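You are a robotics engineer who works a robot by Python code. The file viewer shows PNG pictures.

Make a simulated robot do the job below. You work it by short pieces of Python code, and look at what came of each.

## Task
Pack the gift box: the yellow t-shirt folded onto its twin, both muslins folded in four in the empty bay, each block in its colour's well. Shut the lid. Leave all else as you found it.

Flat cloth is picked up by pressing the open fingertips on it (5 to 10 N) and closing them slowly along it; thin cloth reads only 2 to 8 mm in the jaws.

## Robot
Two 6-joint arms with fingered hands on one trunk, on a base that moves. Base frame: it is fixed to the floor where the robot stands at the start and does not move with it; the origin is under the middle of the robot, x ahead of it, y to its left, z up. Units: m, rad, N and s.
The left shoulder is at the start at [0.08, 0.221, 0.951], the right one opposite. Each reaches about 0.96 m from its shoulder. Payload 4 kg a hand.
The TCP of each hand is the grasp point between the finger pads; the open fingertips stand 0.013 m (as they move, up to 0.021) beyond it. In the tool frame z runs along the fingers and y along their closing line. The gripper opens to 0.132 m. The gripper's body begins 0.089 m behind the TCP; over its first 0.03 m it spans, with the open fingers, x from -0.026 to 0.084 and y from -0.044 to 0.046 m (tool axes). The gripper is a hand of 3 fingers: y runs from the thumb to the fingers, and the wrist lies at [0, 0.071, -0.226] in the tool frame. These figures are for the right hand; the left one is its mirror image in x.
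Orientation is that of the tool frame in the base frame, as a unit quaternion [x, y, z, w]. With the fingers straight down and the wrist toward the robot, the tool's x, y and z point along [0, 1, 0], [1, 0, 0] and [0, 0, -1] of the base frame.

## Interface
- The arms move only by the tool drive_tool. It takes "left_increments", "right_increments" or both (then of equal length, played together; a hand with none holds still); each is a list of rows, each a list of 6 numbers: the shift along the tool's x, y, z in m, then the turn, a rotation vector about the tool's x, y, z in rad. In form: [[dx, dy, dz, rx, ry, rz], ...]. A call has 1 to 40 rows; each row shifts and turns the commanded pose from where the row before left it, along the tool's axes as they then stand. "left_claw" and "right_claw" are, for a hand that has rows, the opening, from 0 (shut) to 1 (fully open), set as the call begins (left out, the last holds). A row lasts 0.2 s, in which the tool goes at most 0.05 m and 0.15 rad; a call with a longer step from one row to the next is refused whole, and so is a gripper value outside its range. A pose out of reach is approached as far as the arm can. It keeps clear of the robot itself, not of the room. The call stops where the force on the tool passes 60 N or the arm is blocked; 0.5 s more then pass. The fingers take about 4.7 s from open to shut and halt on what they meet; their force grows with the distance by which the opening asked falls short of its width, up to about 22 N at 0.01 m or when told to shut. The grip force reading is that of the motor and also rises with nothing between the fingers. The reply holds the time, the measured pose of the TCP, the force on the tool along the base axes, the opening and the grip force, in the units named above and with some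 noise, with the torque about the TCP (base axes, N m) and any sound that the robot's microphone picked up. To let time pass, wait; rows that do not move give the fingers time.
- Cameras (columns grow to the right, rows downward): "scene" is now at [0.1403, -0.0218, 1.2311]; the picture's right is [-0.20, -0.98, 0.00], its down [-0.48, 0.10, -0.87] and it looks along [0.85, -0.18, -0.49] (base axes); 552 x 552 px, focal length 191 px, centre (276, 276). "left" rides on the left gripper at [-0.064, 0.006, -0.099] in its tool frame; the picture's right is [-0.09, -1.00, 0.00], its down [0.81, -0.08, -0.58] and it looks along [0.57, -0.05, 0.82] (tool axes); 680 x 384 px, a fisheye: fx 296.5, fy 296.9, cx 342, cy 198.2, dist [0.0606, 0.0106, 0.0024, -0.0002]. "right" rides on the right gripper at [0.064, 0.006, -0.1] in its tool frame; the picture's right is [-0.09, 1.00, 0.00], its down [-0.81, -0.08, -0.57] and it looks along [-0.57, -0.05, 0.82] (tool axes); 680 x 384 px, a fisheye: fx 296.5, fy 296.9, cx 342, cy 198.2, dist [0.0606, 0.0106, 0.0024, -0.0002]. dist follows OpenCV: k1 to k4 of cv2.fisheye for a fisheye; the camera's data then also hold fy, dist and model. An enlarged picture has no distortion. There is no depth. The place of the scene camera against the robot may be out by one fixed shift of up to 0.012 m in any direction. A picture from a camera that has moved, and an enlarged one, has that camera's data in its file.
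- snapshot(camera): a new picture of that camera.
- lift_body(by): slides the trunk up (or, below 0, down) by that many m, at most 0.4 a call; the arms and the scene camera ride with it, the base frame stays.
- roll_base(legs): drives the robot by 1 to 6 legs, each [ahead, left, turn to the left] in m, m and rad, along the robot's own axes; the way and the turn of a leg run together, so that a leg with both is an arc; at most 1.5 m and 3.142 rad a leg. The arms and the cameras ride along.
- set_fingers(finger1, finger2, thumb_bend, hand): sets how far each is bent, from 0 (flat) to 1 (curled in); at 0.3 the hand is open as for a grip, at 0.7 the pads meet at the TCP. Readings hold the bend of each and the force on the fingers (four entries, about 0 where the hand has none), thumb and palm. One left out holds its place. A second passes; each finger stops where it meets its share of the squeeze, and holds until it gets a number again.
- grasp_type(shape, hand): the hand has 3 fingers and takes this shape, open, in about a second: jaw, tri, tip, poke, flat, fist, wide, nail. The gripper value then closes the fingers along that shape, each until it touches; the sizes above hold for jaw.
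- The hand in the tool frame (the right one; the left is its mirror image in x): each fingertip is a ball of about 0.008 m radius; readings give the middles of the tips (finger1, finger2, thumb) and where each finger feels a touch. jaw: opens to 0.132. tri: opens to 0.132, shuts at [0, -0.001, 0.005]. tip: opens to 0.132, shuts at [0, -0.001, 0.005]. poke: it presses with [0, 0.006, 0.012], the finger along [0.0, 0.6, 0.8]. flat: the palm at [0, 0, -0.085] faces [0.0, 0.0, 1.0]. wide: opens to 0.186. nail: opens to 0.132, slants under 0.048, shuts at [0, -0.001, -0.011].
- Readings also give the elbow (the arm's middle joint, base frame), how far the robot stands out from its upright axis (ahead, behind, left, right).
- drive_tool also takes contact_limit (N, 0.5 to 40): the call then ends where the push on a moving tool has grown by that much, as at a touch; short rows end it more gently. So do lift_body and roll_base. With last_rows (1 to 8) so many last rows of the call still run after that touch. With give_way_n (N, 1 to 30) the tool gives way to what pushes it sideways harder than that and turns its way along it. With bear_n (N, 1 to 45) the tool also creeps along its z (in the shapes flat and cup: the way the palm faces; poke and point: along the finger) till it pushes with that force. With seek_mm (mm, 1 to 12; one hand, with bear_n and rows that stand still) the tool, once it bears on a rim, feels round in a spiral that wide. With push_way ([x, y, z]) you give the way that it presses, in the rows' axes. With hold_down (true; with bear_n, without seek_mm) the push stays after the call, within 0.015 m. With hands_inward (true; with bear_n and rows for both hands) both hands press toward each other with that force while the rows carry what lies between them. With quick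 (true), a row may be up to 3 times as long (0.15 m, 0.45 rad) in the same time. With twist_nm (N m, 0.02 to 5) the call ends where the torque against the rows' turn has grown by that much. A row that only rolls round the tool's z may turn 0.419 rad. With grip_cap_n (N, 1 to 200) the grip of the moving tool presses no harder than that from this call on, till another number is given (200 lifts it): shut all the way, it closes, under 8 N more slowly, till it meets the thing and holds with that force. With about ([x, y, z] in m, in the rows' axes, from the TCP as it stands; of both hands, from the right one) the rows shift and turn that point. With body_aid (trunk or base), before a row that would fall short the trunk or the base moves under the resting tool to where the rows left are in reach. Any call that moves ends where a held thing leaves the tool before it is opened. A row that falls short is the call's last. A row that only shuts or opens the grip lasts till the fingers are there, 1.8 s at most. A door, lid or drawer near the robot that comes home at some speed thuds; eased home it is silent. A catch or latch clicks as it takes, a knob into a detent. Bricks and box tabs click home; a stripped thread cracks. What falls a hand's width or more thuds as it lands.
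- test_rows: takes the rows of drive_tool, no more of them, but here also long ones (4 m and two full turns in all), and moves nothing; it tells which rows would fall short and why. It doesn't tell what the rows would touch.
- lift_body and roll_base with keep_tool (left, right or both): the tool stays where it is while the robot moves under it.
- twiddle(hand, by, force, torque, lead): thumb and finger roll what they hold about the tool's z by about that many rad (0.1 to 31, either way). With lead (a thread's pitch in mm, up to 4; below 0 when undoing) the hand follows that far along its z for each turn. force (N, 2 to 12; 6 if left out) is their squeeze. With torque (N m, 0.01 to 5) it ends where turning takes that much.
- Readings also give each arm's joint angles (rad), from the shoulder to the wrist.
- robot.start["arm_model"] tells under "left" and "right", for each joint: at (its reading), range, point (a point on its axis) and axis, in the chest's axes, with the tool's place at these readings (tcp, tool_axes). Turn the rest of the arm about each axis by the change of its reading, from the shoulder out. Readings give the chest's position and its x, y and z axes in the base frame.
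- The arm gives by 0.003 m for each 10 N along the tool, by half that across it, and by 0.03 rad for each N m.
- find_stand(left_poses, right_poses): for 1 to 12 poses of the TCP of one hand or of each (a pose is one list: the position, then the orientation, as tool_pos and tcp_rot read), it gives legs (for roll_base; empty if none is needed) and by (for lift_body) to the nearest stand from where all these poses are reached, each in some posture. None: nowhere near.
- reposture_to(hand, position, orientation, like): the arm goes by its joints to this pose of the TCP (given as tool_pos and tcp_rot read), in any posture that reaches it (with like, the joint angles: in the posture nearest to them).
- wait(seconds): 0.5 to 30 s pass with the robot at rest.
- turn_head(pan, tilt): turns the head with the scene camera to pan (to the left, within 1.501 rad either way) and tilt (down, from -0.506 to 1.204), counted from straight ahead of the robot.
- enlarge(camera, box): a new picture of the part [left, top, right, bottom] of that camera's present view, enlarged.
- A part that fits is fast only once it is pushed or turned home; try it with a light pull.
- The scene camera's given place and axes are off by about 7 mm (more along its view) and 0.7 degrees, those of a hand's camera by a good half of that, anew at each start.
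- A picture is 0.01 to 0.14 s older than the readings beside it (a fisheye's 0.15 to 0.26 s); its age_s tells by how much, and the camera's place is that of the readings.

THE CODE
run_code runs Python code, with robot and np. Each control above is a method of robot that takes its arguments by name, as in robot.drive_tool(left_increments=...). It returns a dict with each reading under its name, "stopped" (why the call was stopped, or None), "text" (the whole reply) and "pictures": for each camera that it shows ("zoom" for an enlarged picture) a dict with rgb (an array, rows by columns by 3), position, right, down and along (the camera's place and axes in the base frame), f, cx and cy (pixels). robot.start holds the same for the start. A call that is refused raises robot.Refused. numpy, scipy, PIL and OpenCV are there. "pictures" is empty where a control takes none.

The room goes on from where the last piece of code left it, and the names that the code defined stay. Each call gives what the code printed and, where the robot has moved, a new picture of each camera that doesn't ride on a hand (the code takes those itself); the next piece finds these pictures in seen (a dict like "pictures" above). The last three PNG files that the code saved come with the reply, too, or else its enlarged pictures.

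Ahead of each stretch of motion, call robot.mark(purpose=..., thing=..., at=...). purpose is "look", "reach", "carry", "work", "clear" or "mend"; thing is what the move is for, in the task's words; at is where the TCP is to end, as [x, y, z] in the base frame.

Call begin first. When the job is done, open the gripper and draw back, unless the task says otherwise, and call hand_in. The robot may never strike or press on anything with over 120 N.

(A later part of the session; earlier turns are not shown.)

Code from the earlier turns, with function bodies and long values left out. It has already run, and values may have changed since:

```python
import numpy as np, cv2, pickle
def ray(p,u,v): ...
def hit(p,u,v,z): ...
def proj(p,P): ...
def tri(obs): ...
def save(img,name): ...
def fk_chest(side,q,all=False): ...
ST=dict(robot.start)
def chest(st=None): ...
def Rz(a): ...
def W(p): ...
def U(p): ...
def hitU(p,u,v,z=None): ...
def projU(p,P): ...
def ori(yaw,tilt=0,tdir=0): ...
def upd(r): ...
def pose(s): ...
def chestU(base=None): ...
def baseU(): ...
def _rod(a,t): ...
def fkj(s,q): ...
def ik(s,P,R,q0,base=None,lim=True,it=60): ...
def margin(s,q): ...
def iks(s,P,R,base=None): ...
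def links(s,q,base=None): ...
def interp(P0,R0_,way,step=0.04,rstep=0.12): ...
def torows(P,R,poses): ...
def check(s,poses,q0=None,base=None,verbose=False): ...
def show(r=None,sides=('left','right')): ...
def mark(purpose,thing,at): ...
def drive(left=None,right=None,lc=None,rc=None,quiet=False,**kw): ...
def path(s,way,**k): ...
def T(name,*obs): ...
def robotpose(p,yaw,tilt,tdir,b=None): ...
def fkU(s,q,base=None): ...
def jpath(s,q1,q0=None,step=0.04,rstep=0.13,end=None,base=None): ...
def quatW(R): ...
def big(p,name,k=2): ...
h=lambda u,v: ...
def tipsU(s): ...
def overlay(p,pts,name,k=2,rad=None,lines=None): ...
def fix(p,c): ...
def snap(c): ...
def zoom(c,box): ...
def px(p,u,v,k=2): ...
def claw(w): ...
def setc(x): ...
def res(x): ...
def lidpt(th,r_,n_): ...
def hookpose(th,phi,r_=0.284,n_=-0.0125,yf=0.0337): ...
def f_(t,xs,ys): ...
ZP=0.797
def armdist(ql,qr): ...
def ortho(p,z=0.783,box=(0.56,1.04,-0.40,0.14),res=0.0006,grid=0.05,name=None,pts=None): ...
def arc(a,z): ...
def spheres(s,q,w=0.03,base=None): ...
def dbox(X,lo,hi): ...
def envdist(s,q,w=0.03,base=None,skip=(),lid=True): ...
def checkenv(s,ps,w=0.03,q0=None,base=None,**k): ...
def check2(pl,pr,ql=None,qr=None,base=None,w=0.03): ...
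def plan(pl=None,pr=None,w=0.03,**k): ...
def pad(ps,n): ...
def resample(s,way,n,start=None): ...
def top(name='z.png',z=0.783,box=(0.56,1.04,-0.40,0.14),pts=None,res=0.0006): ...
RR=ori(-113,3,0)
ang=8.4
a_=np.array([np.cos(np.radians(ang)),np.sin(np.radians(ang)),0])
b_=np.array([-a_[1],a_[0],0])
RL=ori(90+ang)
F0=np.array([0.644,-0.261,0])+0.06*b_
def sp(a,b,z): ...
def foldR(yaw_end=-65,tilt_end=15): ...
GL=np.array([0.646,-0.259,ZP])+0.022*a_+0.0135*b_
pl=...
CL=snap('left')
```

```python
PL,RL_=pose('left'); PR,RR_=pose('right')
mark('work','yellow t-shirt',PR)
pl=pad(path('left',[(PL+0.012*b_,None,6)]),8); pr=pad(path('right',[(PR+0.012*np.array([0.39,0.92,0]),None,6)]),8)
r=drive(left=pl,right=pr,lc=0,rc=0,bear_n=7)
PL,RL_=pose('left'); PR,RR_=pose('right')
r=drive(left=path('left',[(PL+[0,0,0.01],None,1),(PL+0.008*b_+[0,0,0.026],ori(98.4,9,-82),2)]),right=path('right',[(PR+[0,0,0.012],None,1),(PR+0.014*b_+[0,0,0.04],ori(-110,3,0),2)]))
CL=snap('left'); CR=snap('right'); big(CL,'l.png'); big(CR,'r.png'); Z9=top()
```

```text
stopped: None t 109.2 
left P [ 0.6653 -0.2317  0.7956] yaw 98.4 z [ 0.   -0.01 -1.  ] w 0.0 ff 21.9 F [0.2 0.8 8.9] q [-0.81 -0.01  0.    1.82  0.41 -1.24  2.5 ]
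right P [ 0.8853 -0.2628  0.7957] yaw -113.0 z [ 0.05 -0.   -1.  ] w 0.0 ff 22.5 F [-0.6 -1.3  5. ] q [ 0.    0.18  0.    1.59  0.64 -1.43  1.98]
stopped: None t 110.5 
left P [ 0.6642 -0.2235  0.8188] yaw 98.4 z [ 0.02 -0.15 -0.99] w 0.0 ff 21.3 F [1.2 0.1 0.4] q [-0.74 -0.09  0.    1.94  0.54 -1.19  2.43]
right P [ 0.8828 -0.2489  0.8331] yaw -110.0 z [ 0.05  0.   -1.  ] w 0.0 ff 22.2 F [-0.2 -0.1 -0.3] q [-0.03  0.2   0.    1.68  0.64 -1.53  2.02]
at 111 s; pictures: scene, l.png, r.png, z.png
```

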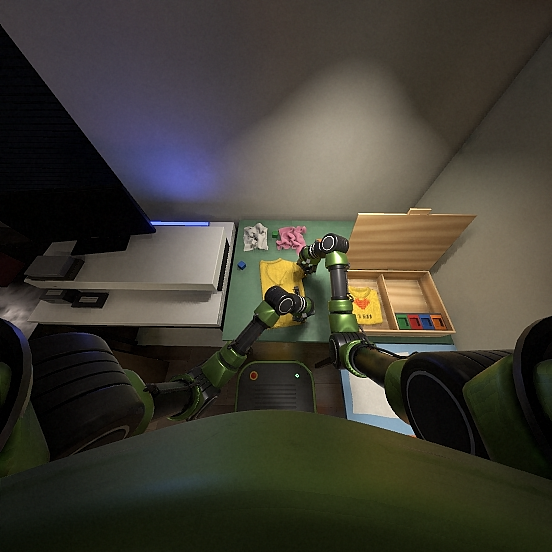

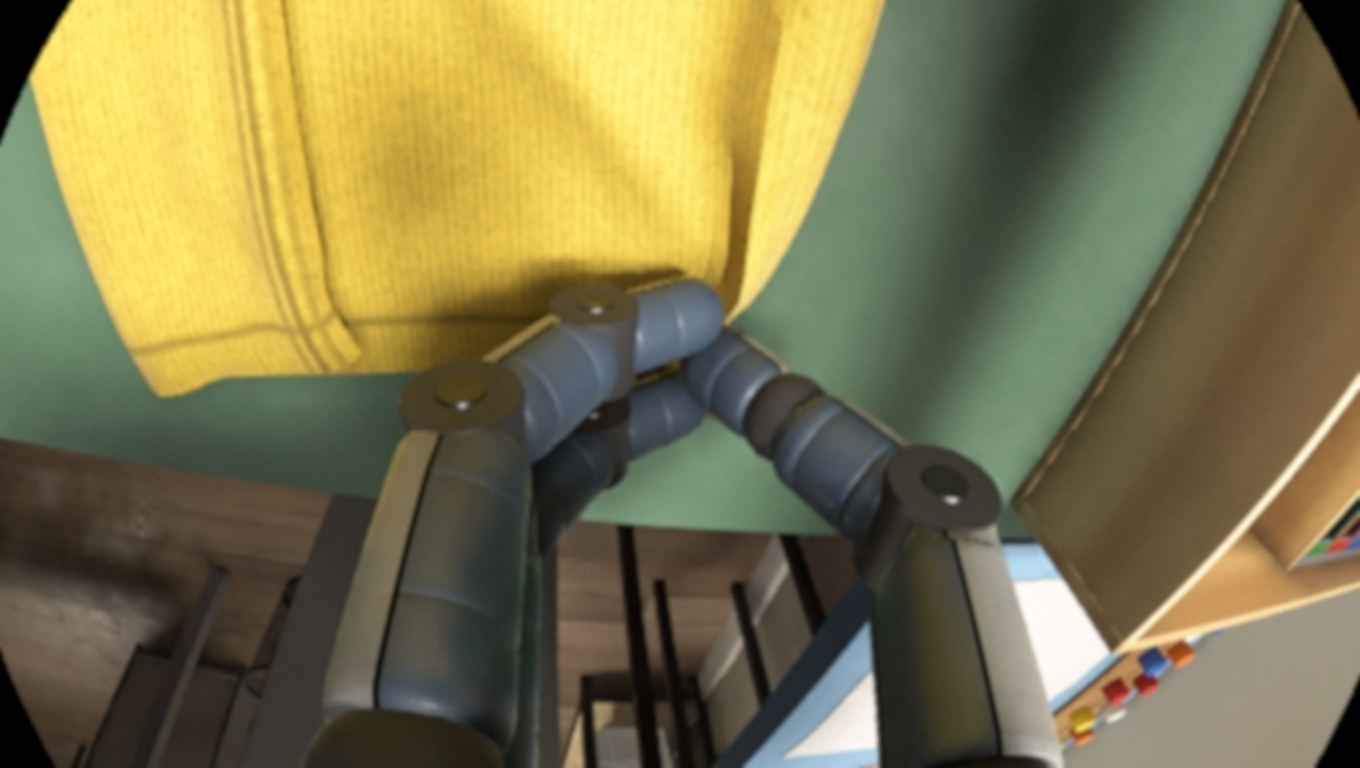

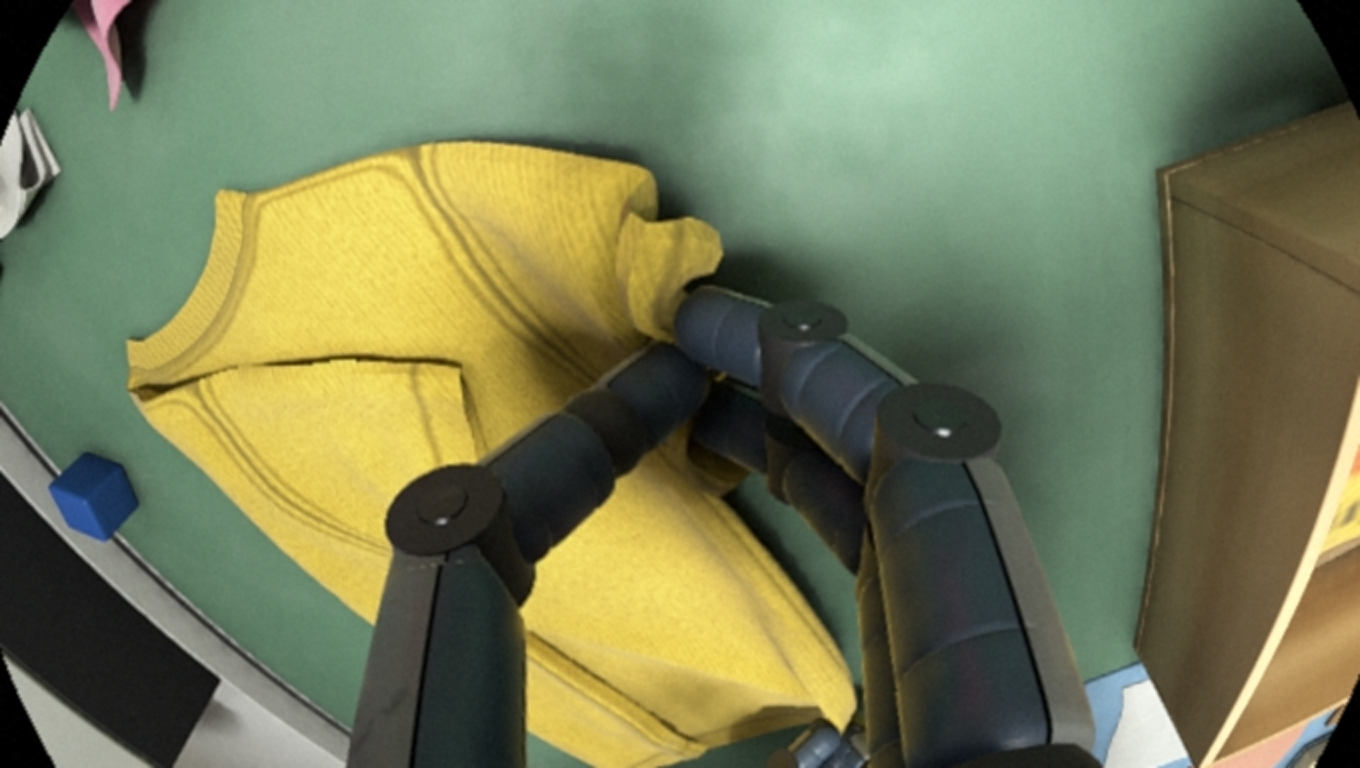

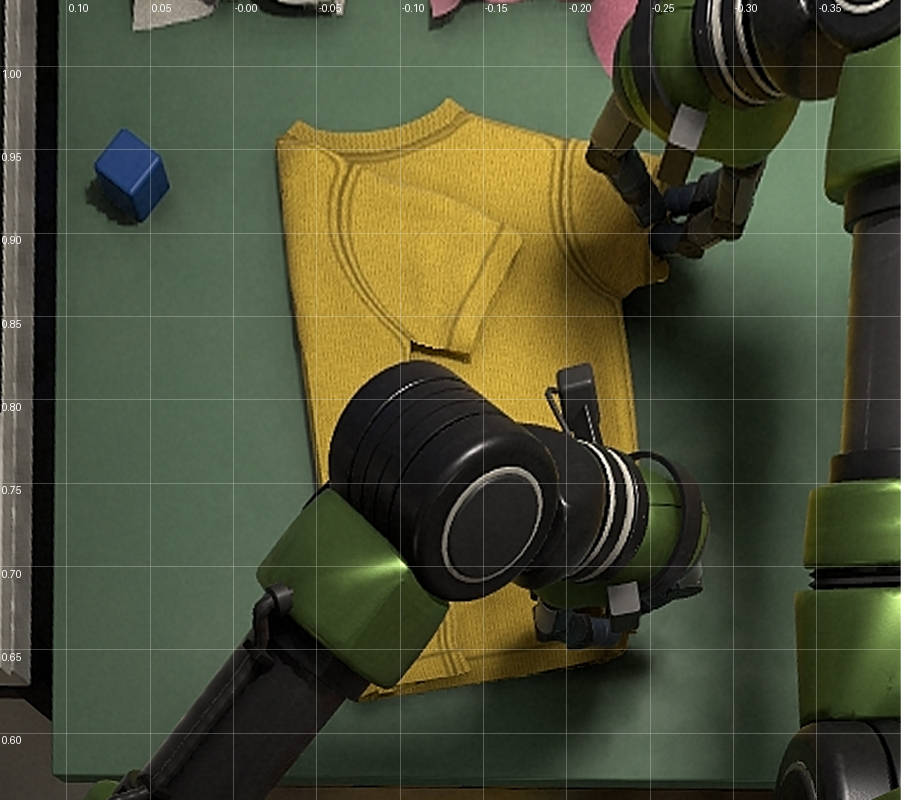

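```python
F0=np.array([0.646,-0.267,0])+0.06*b_
fl=resample('left',[(sp(0.022,-0.006,0.828),ori(98.4,17,-82)),(sp(0.022,0.006,0.829),ori(98.4,24,-82)),(sp(0.022,0.022,0.824),ori(98.4,30,-82)),(sp(0.022,0.035,0.814),ori(98.4,33,-82))],12)
fr=resample('right',[(sp(0.24,-0.05,0.858),ori(-102,5,-30)),(sp(0.242,-0.005,0.868),ori(-88,12,-60)),(sp(0.242,0.04,0.85),ori(-74,22,-62)),(sp(0.242,0.066,0.82),ori(-66,28,-62))],12)
plan(fl,fr,w=0.0)
mark('work','yellow t-shirt',fr[-1][0])
r=drive(left=fl,right=fr)
CL=snap('left'); CR=snap('right'); big(CL,'l.png'); big(CR,'r.png'); Z9=top()
```

```text
left n 12 err 0.0 margin 0.56 dq 0.08 q [-0.41 -0.34  0.    1.96  1.2  -1.07  1.81] step 0.011 0.04 [(0.017, 'mid', 'table', 11)]
right n 12 err 0.0 margin 0.25 dq 0.07 q [-0.52  0.38  0.    1.4   0.21 -1.73  1.71] step 0.018 0.08 [(0.026, 'tmid', 'table', 11), (0.039, 'wrist', 'lid', 0)]
arms (0.028, 'body', 'fore', 9)
stopped: None t 113.5 
left P [ 0.6529 -0.169   0.8137] yaw 98.5 z [ 0.08 -0.55 -0.83] w 0.0 ff 21.9 F [ 1.4 -0.1  2. ] q [-0.41 -0.35  0.    1.96  1.21 -1.06  1.8 ]
right P [ 0.867  -0.1055  0.8203] yaw -66.5 z [ 0.22 -0.41 -0.88] w 0.0 ff 22.2 F [ 0.2 -1.2 -1.1] q [-0.52  0.38  0.    1.41  0.21 -1.73  1.71]
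at 114 s; pictures: scene, l.png, r.png, z.png
```

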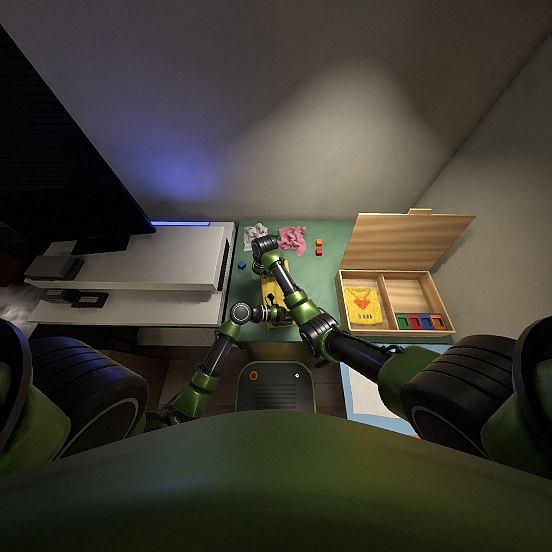

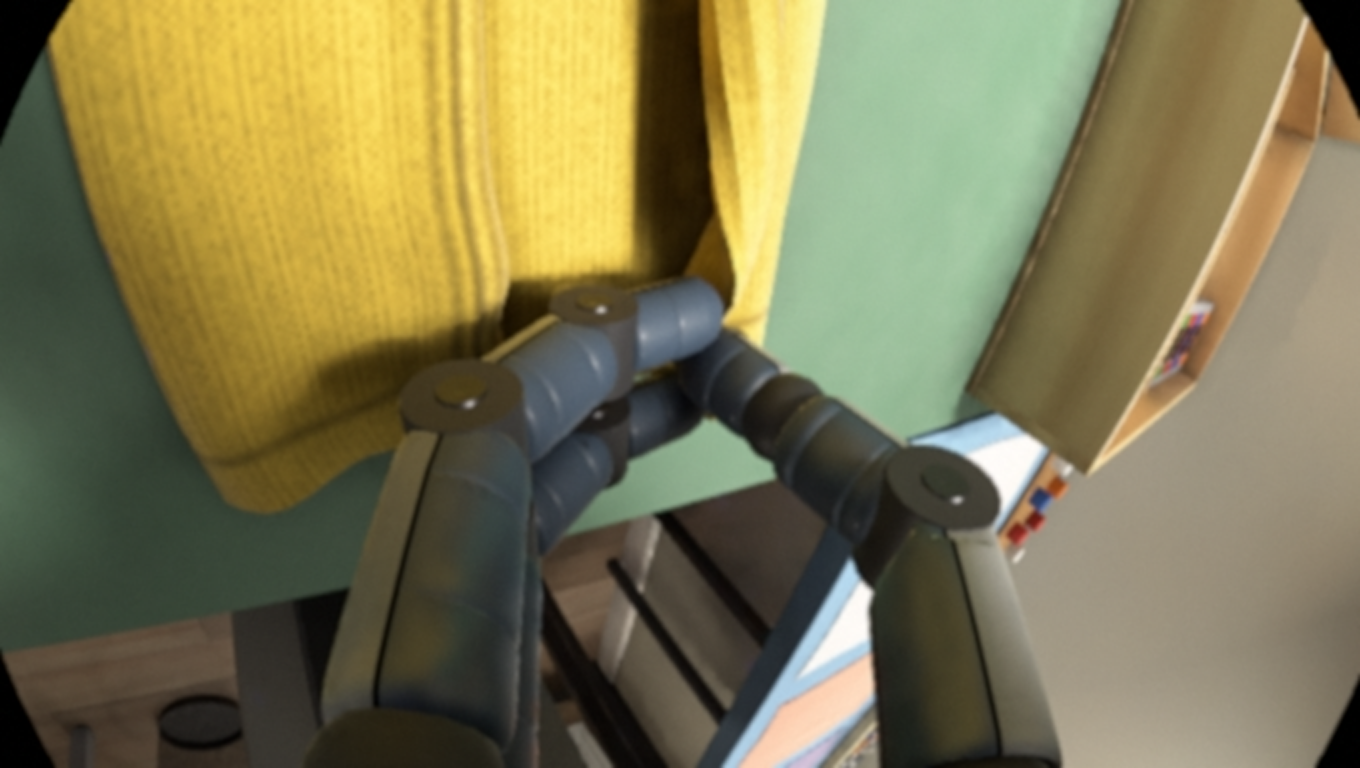

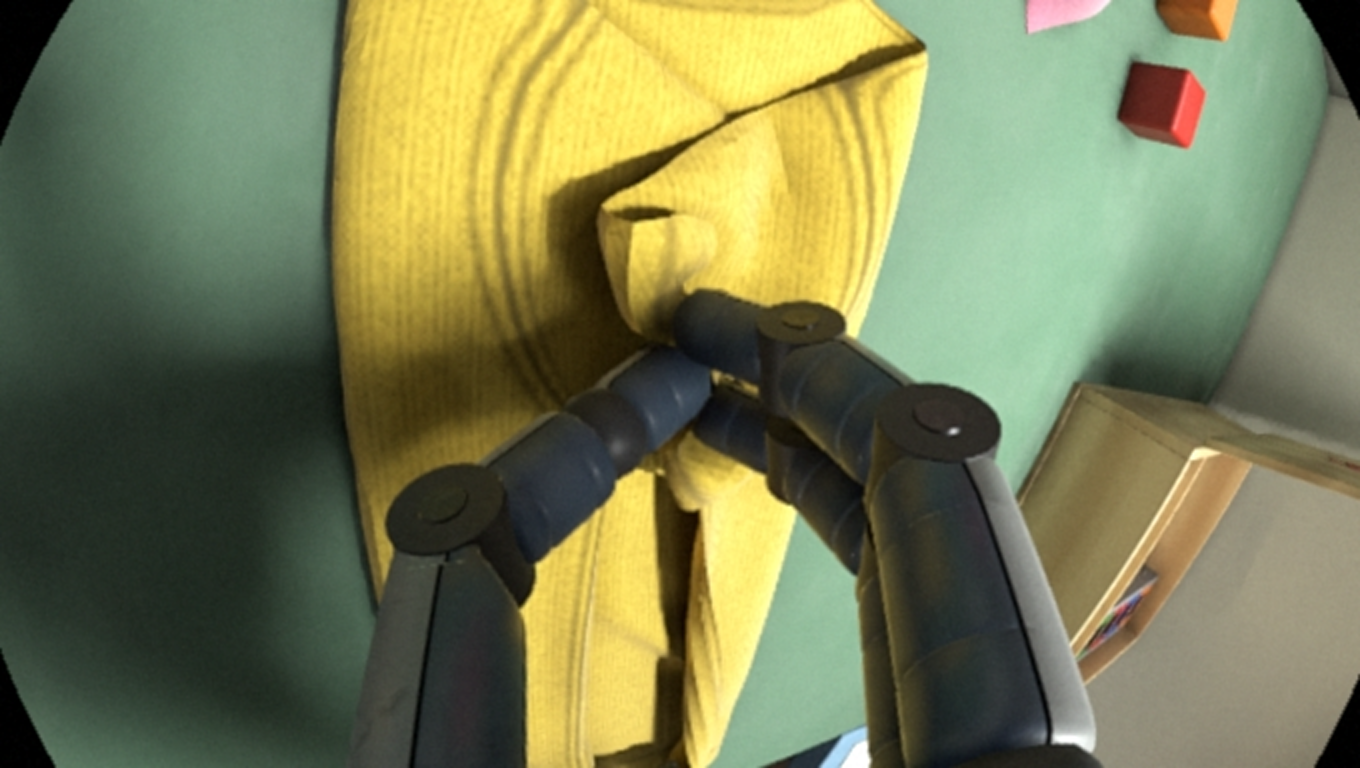

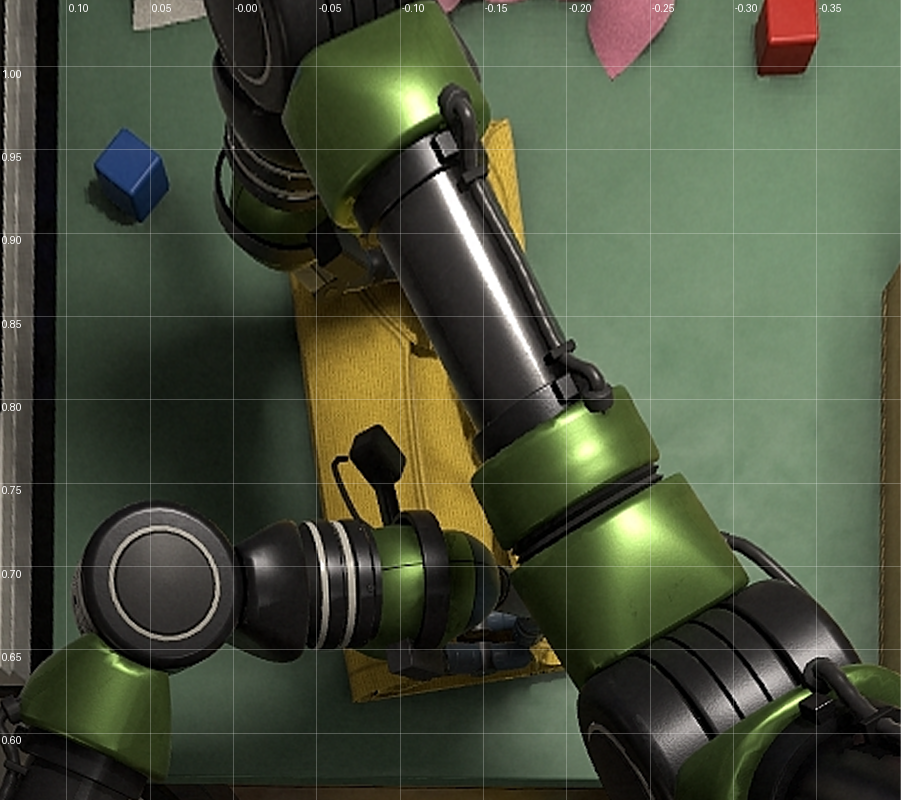

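```python
PL,RL_=pose('left'); PR,RR_=pose('right')
dR=np.array([-0.40,0.92,0])
mark('clear','yellow t-shirt',PR+0.04*dR+[0,0,0.04])
pl=path('left',[(PL+0.012*b_+[0,0,0.003],None,5),(PL+0.05*b_+[0,0,0.001],None,4),(PL+0.06*b_+[0,0,0.045],None,2)])
pr=path('right',[(PR+0.010*dR+[0,0,-0.003],ori(-66,18,-62),5),(PR+0.04*dR+[0,0,-0.006],ori(-66,8,-62),4),(PR+0.044*dR+[0,0,0.035],ori(-66,8,-62),2)])
plan(pl,pr)
r=drive(left=pl,right=pr,lc=claw(0.028),rc=claw(0.028))
CL=snap('left'); CR=snap('right'); big(CL,'l.png'); big(CR,'r.png')
```

```text
left n 11 err 0.0 margin 0.43 dq 0.07 q [-0.18 -0.41  0.    2.14  1.22 -1.31  1.82] step 0.023 0.00 [(0.01, 'mid', 'table', 0)]
right n 11 err 0.0002 margin 0.21 dq 0.05 q [-0.45  0.41  0.    1.47  0.58 -1.8   1.76] step 0.021 0.04 [(0.021, 'tmid', 'table', 0)]
arms (0.036, 'body', 'fore', 0)
stopped: None t 117.1 
left P [ 0.6445 -0.1107  0.8583] yaw 98.5 z [ 0.08 -0.54 -0.84] w 0.0294 ff 0.0 F [1.2 0.7 1. ] q [-0.19 -0.42  0.    2.14  1.22 -1.31  1.82]
right P [ 0.85   -0.0667  0.8542] yaw -65.9 z [ 0.07 -0.13 -0.99] w 0.03 ff 0.0 F [ 0.2  0.  -0.5] q [-0.45  0.4   0.    1.48  0.57 -1.81  1.76]
at 117 s; pictures: scene, l.png, r.png
```

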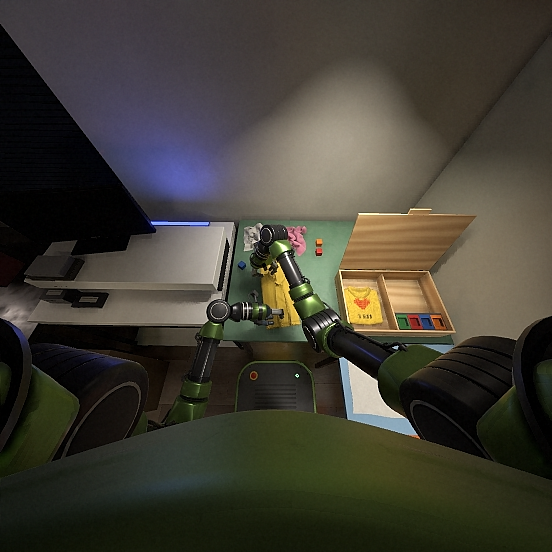

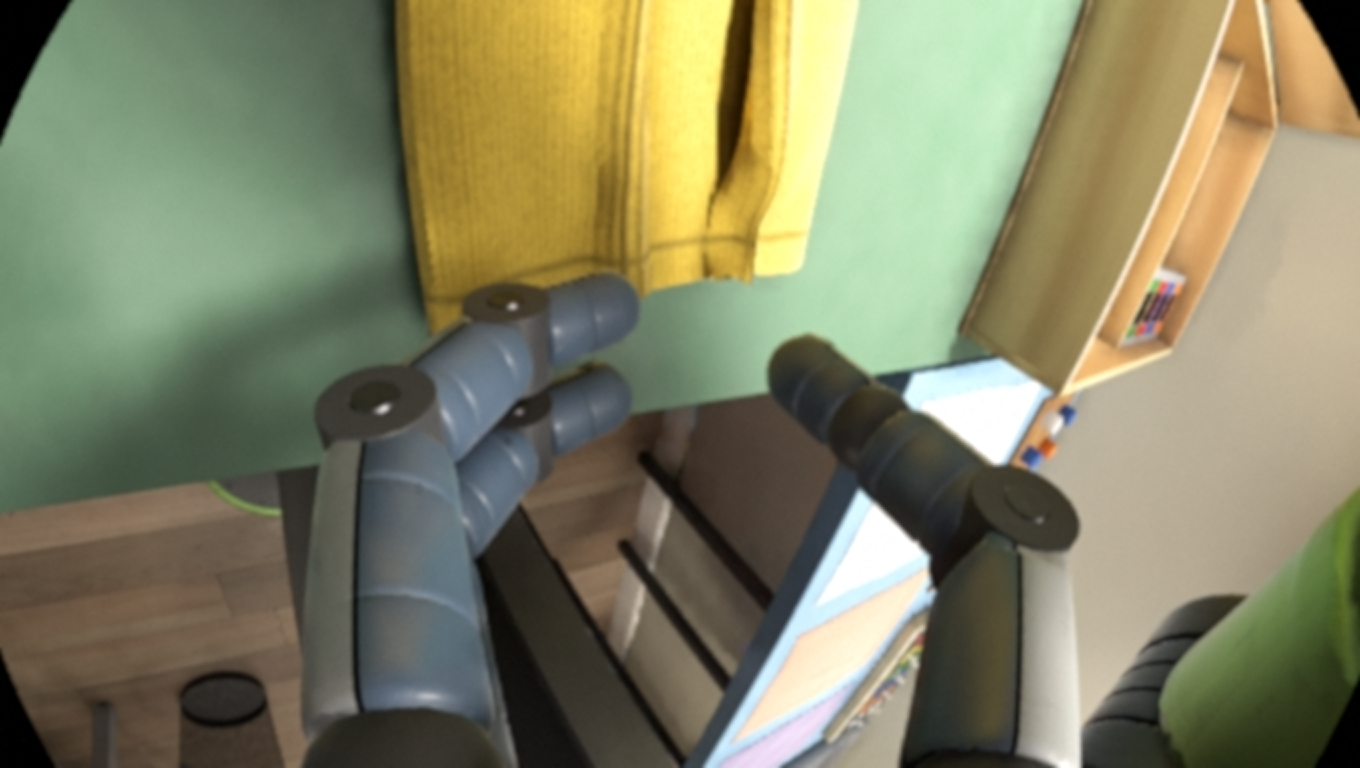

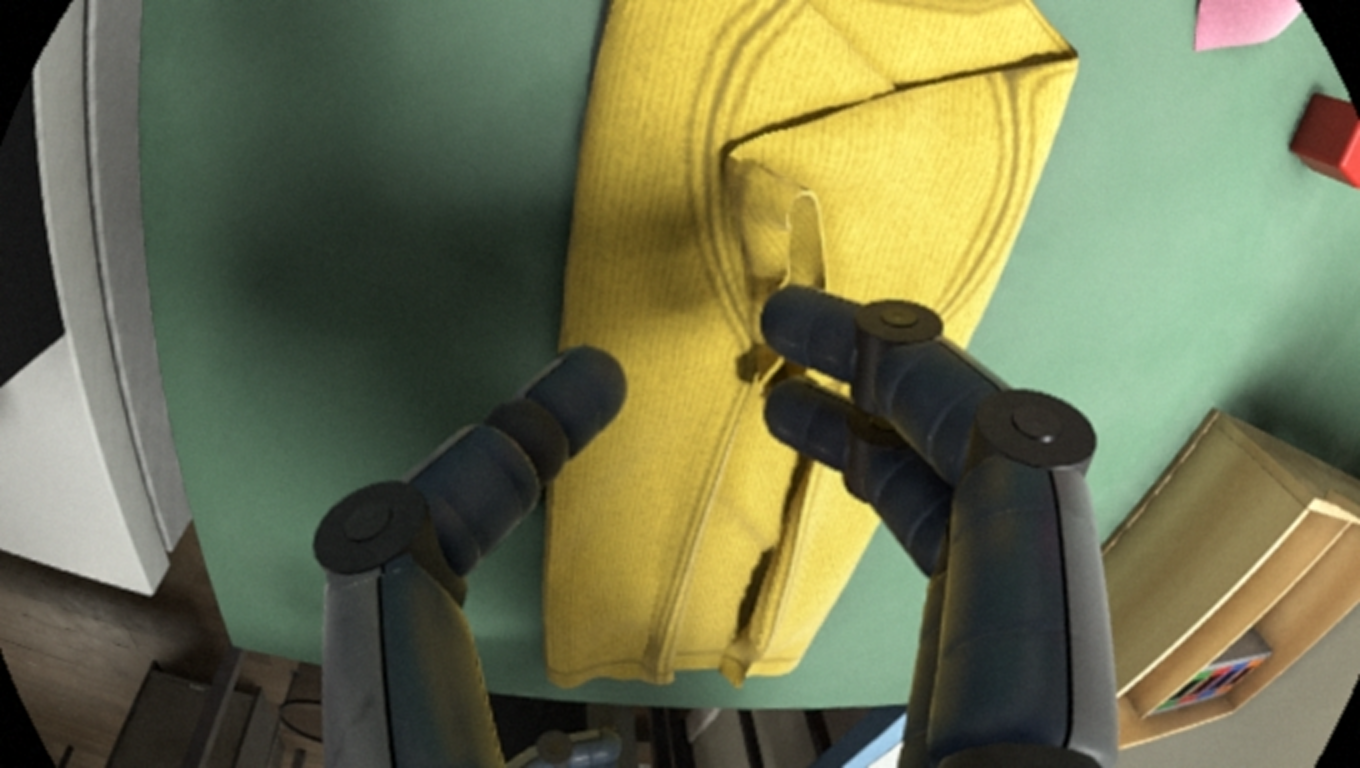

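```python
Z9=top(); _=ortho(CR,z=0.79,name='r.png'); Zb=zoom('right',[330,50,470,190])
```

```text
at 117 s; pictures: z.png, r.png
```

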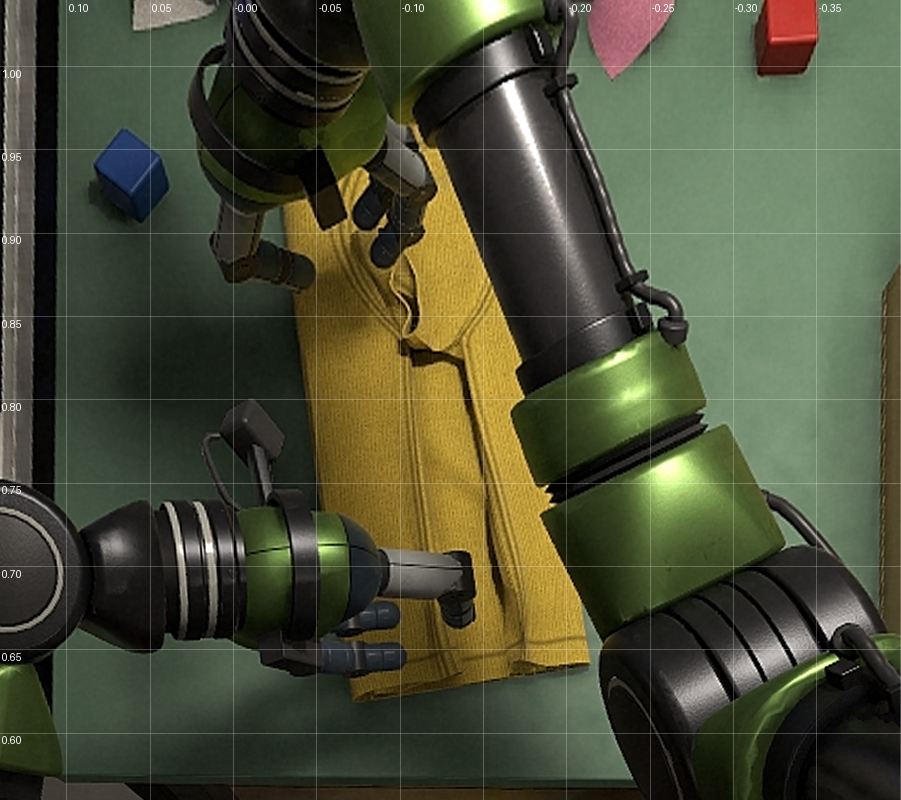

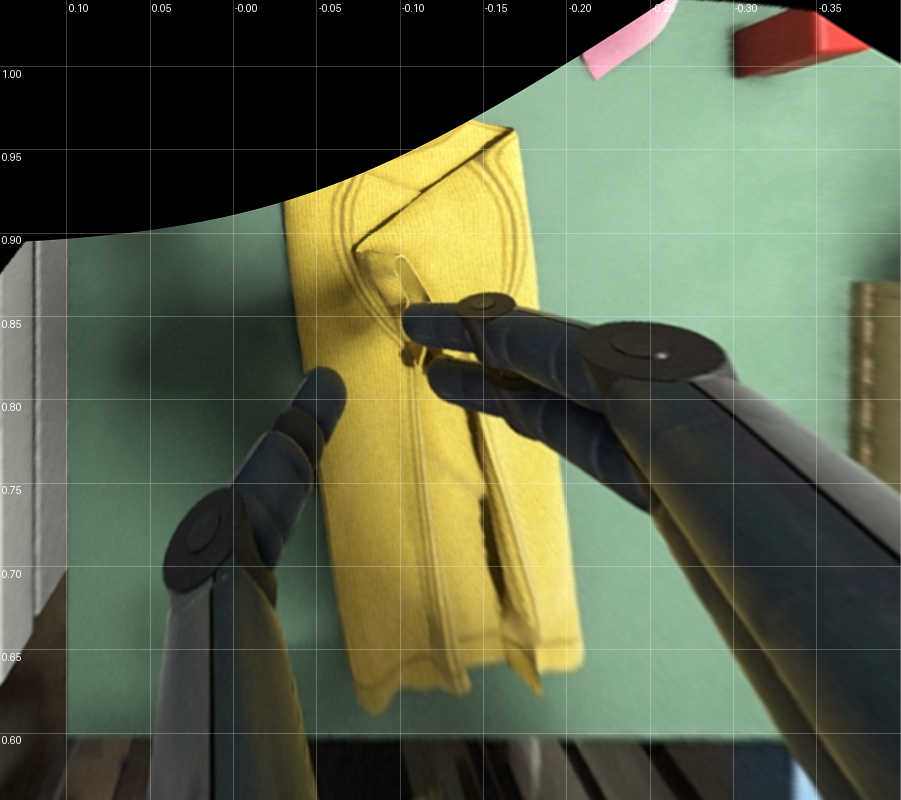

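```python
Rb=ori(-66,0,0)
mark('mend','yellow t-shirt cuff',(0.84,-0.055,0.805))
pr=path('right',[((0.861,-0.106,0.835),Rb,2),((0.861,-0.106,0.809),Rb,2),((0.846,-0.07,0.808),Rb,4),((0.840,-0.056,0.804),Rb,2),((0.840,-0.056,0.85),Rb,2)])
plan(None,pr)
r=drive(right=pr)
CR=snap('right'); big(CR,'r.png'); Z9=top()
```

```text
right n 12 err 0.0001 margin 0.19 dq 0.08 q [-0.41  0.39  0.    1.45  0.72 -1.78  1.75] step 0.023 0.07 [(0.025, 'mid', 'table', 9)]
arms (0.055, 'tknu', 'fore', 9)
stopped: None t 120.1 
right P [ 0.8393 -0.0563  0.8505] yaw -66.0 z [-0. -0. -1.] w 0.0287 ff 0.2 F [-0.1 -0.5 -0.7] q [-0.41  0.39  0.    1.47  0.72 -1.79  1.76]
at 120 s; pictures: scene, r.png, z.png
```

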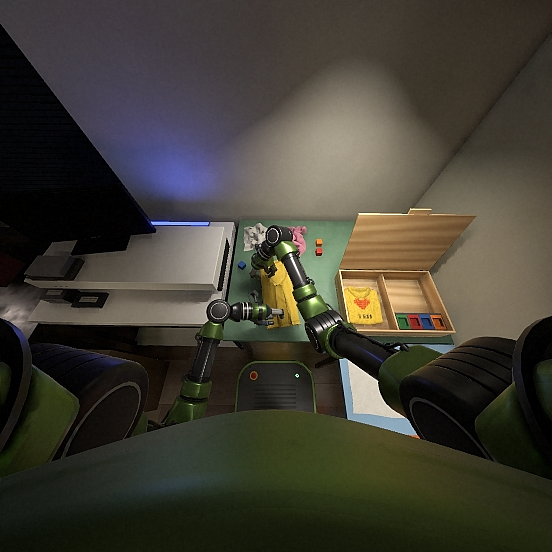

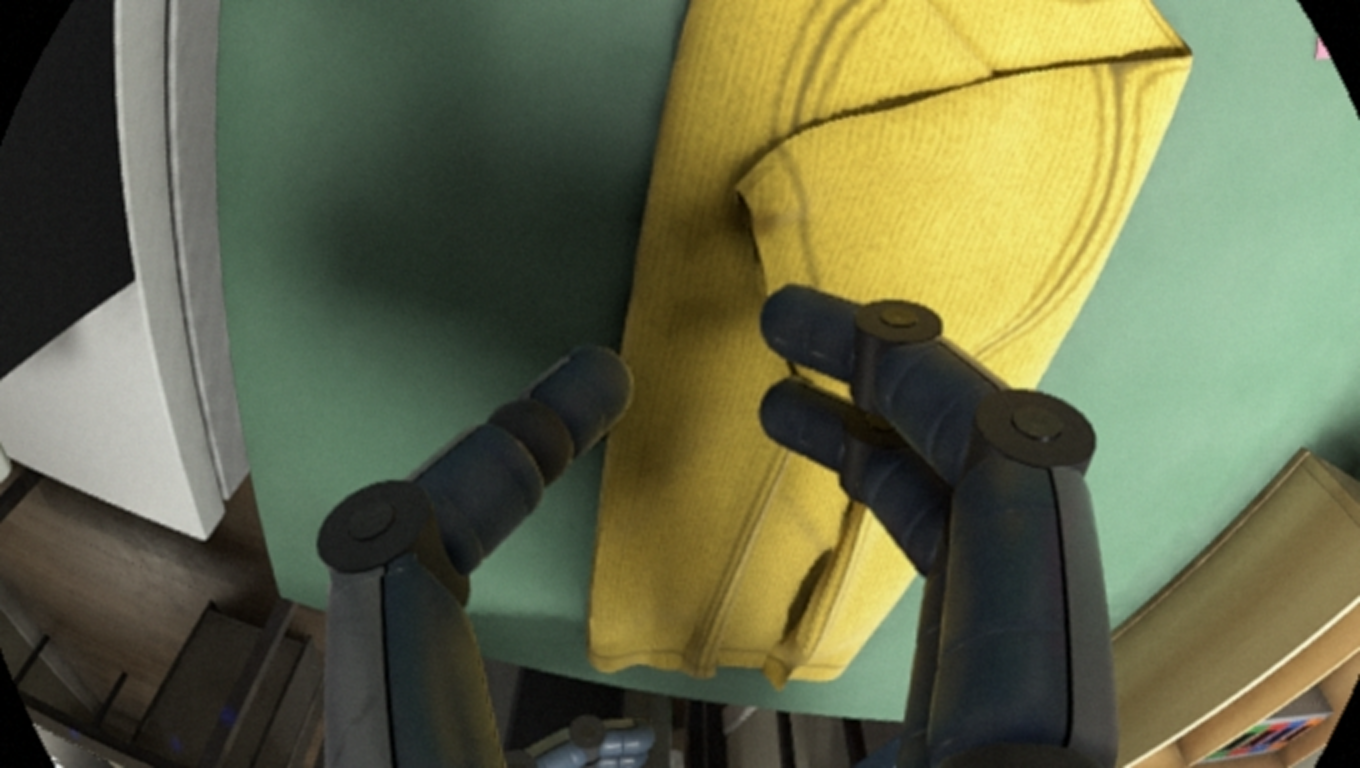

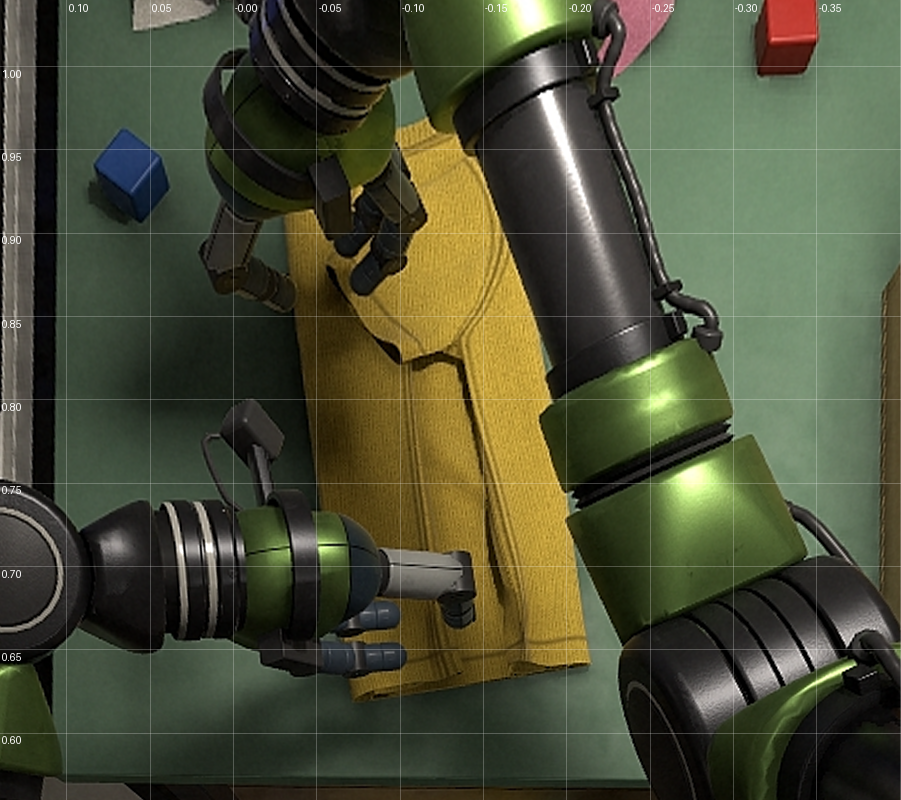

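```python
Hc=np.array([0.6295,-0.142,0])   # middle of the hem
def hp(a,b,z): return Hc+a*a_+b*b_+[0,0,z]
RH=ori(188.4); GH=hp(0.014,0,ZP+0.002)
for P_,R_ in((GH,RH),(hp(0.165,0,0.90),ori(188.4,15,188.4)),(hp(0.303,0,0.82),ori(188.4,30,188.4))):
    print([(q.round(2).tolist(),round(margin('left',q),2)) for q in iks('left',P_,R_)])
qh=[q for q in iks('left',GH+[0,0,0.05],RH) if q[5]<0][0]
q0=np.array(ST['left_joint angles'])
qm=np.array([-0.35,-0.25,0,2.2,0.1,-1.45,-0.2])
pl=jpath('left',qm)+jpath('left',qh,q0=qm)
pr=resample('right',[((0.84,-0.12,0.88),ori(-72,5,0)),((0.83,-0.28,0.90),ori(-85,10,0))],9)
print(np.array([p for p,_ in pl]).round(3)[::2]); plan(pl,pr)
```

```text
[([-0.97, -0.16, 0.0, 1.98, -0.62, -1.49, -2.09], np.float64(0.52)), ([-0.97, -0.16, 0.0, 1.98, 2.53, 1.49, 1.06], np.float64(0.34))]
[([-0.54, 0.27, 0.0, 1.81, -0.27, -1.73, -2.55], np.float64(0.27))]
[([-0.34, 0.74, 0.0, 0.79, -0.08, -1.38, -2.66], np.float64(0.35))]
[[ 0.657 -0.104  0.854]
 [ 0.681 -0.092  0.848]
 [ 0.705 -0.081  0.849]
 [ 0.728 -0.072  0.853]
 [ 0.749 -0.066  0.862]
 [ 0.766 -0.063  0.873]
 [ 0.781 -0.063  0.885]
 [ 0.793 -0.065  0.897]
 [ 0.801 -0.068  0.907]
 [ 0.806 -0.073  0.916]
 [ 0.809 -0.077  0.922]
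 [ 0.803 -0.092  0.921]
 [ 0.787 -0.116  0.914]
 [ 0.769 -0.137  0.905]
 [ 0.749 -0.152  0.894]
 [ 0.728 -0.163  0.883]
 [ 0.709 -0.169  0.872]
 [ 0.69  -0.17   0.862]
 [ 0.674 -0.166  0.854]
 [ 0.661 -0.159  0.849]
 [ 0.651 -0.15   0.847]
 [ 0.643 -0.14   0.849]]
left n 43 err 0.0 margin 0.37 dq 0.09 q [-0.97 -0.13  0.    2.1  -0.61 -1.61 -2.17] step 0.015 0.13 [(0.048, 'mid', 'table', 1)]
right n 9 err 0.0 margin 0.09 dq 0.09 q [ 0.06  0.13  0.    1.96  0.76 -1.92  1.7 ] step 0.026 0.05 [(0.057, 'knu', 'lid', 8), (0.082, 'tmid', 'table', 0)]
arms (0.062, 'tip', 'tknu', 27)
at 120 s; pictures: none, as the robot has not moved
```

```python
qh=[q for q in iks('left',GH+[0,0,0.035],RH) if q[5]<0][0]
pl=jpath('left',qm,rstep=0.147)+jpath('left',qh,q0=qm,rstep=0.147); print(len(pl))
mark('reach','yellow t-shirt',GH)
r=drive(left=pl,right=pr,lc=claw(0.028))
CL=snap('left'); big(CL,'l.png'); _=ortho(CL,name='l0.png',pts=tipsU('left')); Z9=top()
```

```text
37
stopped: None t 128.4 
left P [ 0.6428 -0.1404  0.8341] yaw -171.6 z [-0.  0. -1.] w 0.0294 ff 0.1 F [ 0.2  0.1 -0.2] q [-0.98 -0.14  0.    2.08 -0.61 -1.58 -2.14]
right P [ 0.8293 -0.28    0.8995] yaw -85.3 z [ 0.17  0.   -0.99] w 0.0288 ff 0.1 F [ 0.1 -0.3 -0.8] q [ 0.06  0.13  0.    1.97  0.76 -1.92  1.71]
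at 128 s; pictures: scene, l.png, l0.png, z.png
```

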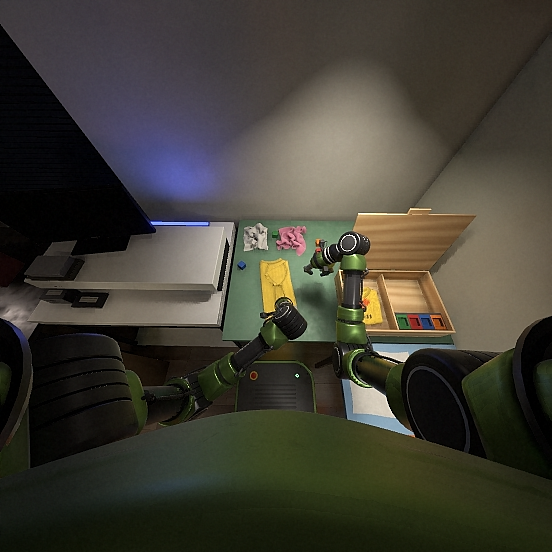

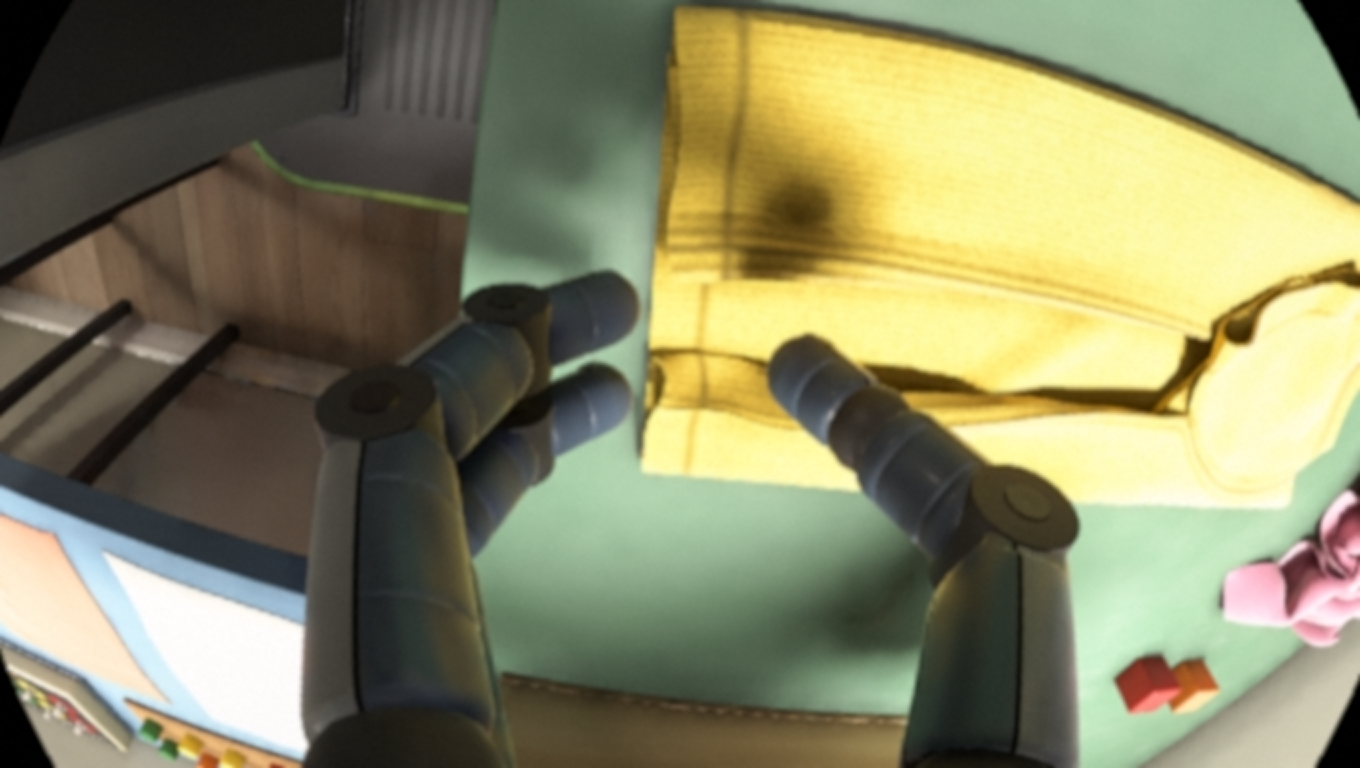

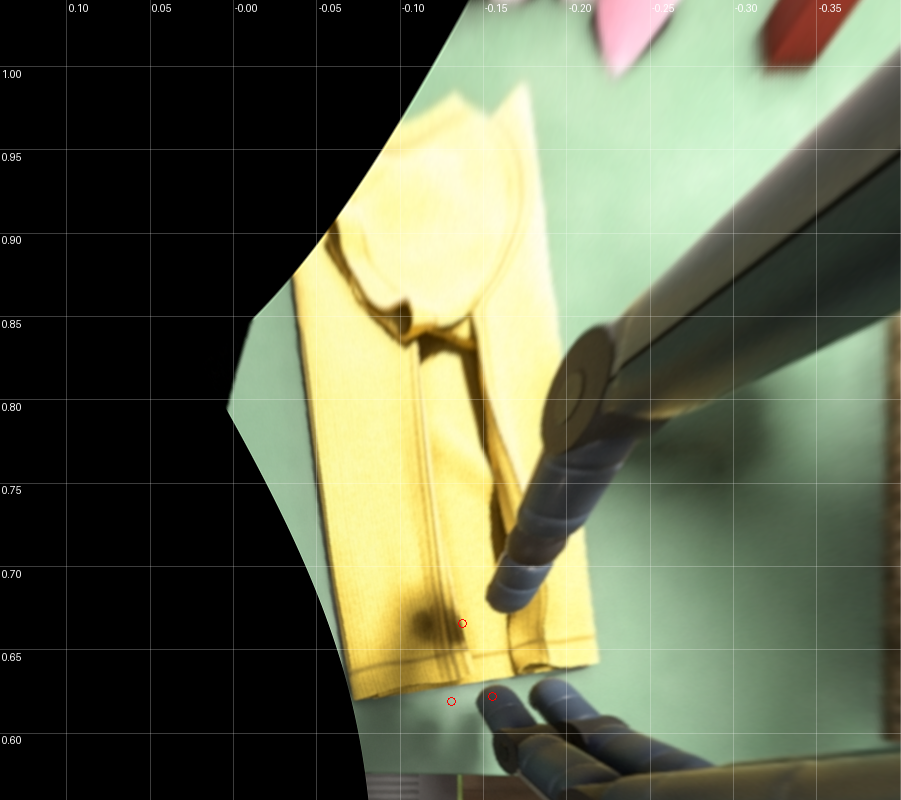

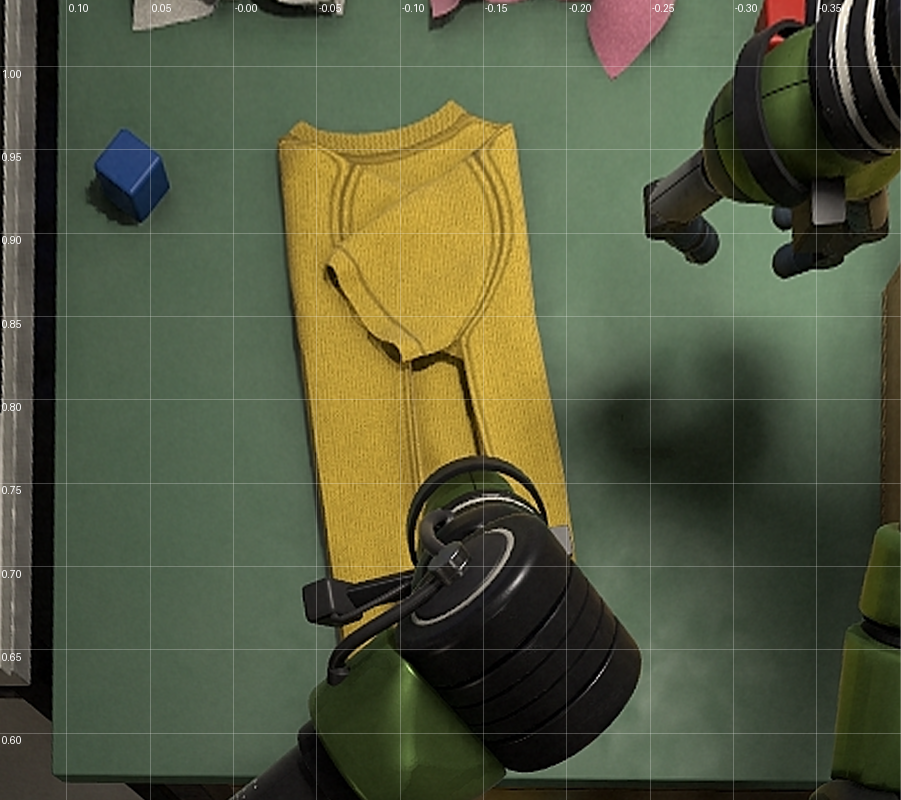

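```python
GH=hp(0.0155,-0.003,0.7985)
r=drive(left=path('left',[(GH+[0,0,0.012],RH,1),(GH,RH,1)]),quiet=True)
r=drive(left=[pose('left')]*5,bear_n=7)
mark('work','yellow t-shirt',hp(0.303,0,0.82))
PL,RL_=pose('left')
r=drive(left=pad(path('left',[(PL+0.013*a_,None,6)]),8),lc=0,bear_n=7)
pl=resample('left',[(hp(0.03,-0.002,0.81),RH),(hp(0.05,-0.002,0.845),RH),(hp(0.09,-0.002,0.875),ori(188.4,4,188.4))],6)
r=drive(left=pl)
CL=snap('left'); big(CL,'l.png'); CR=snap('right'); big(CR,'r.png'); Z9=top()
```

```text
stopped: None t 130.7 
left P [ 0.6458 -0.142   0.7953] yaw -171.5 z [ 0.01 -0.   -1.  ] w 0.0293 ff 0.1 F [ 0.7 -0.1  6.7] q [-0.98 -0.16  0.    1.98 -0.62 -1.48 -2.08]
stopped: None t 132.9 
left P [ 0.6585 -0.1403  0.7948] yaw -171.5 z [ 0.  0. -1.] w 0.0 ff 21.7 F [-1.1  0.2  4.8] q [-0.94 -0.14  0.    1.96 -0.61 -1.46 -2.1 ]
stopped: None t 134.7 
left P [ 0.7188 -0.1301  0.8731] yaw -171.5 z [-0.06 -0.01 -1.  ] w 0.0 ff 22.3 F [-0.3  0.7  0.1] q [-0.75  0.02  0.    2.04 -0.48 -1.62 -2.38]
at 135 s; pictures: scene, l.png, r.png, z.png
```

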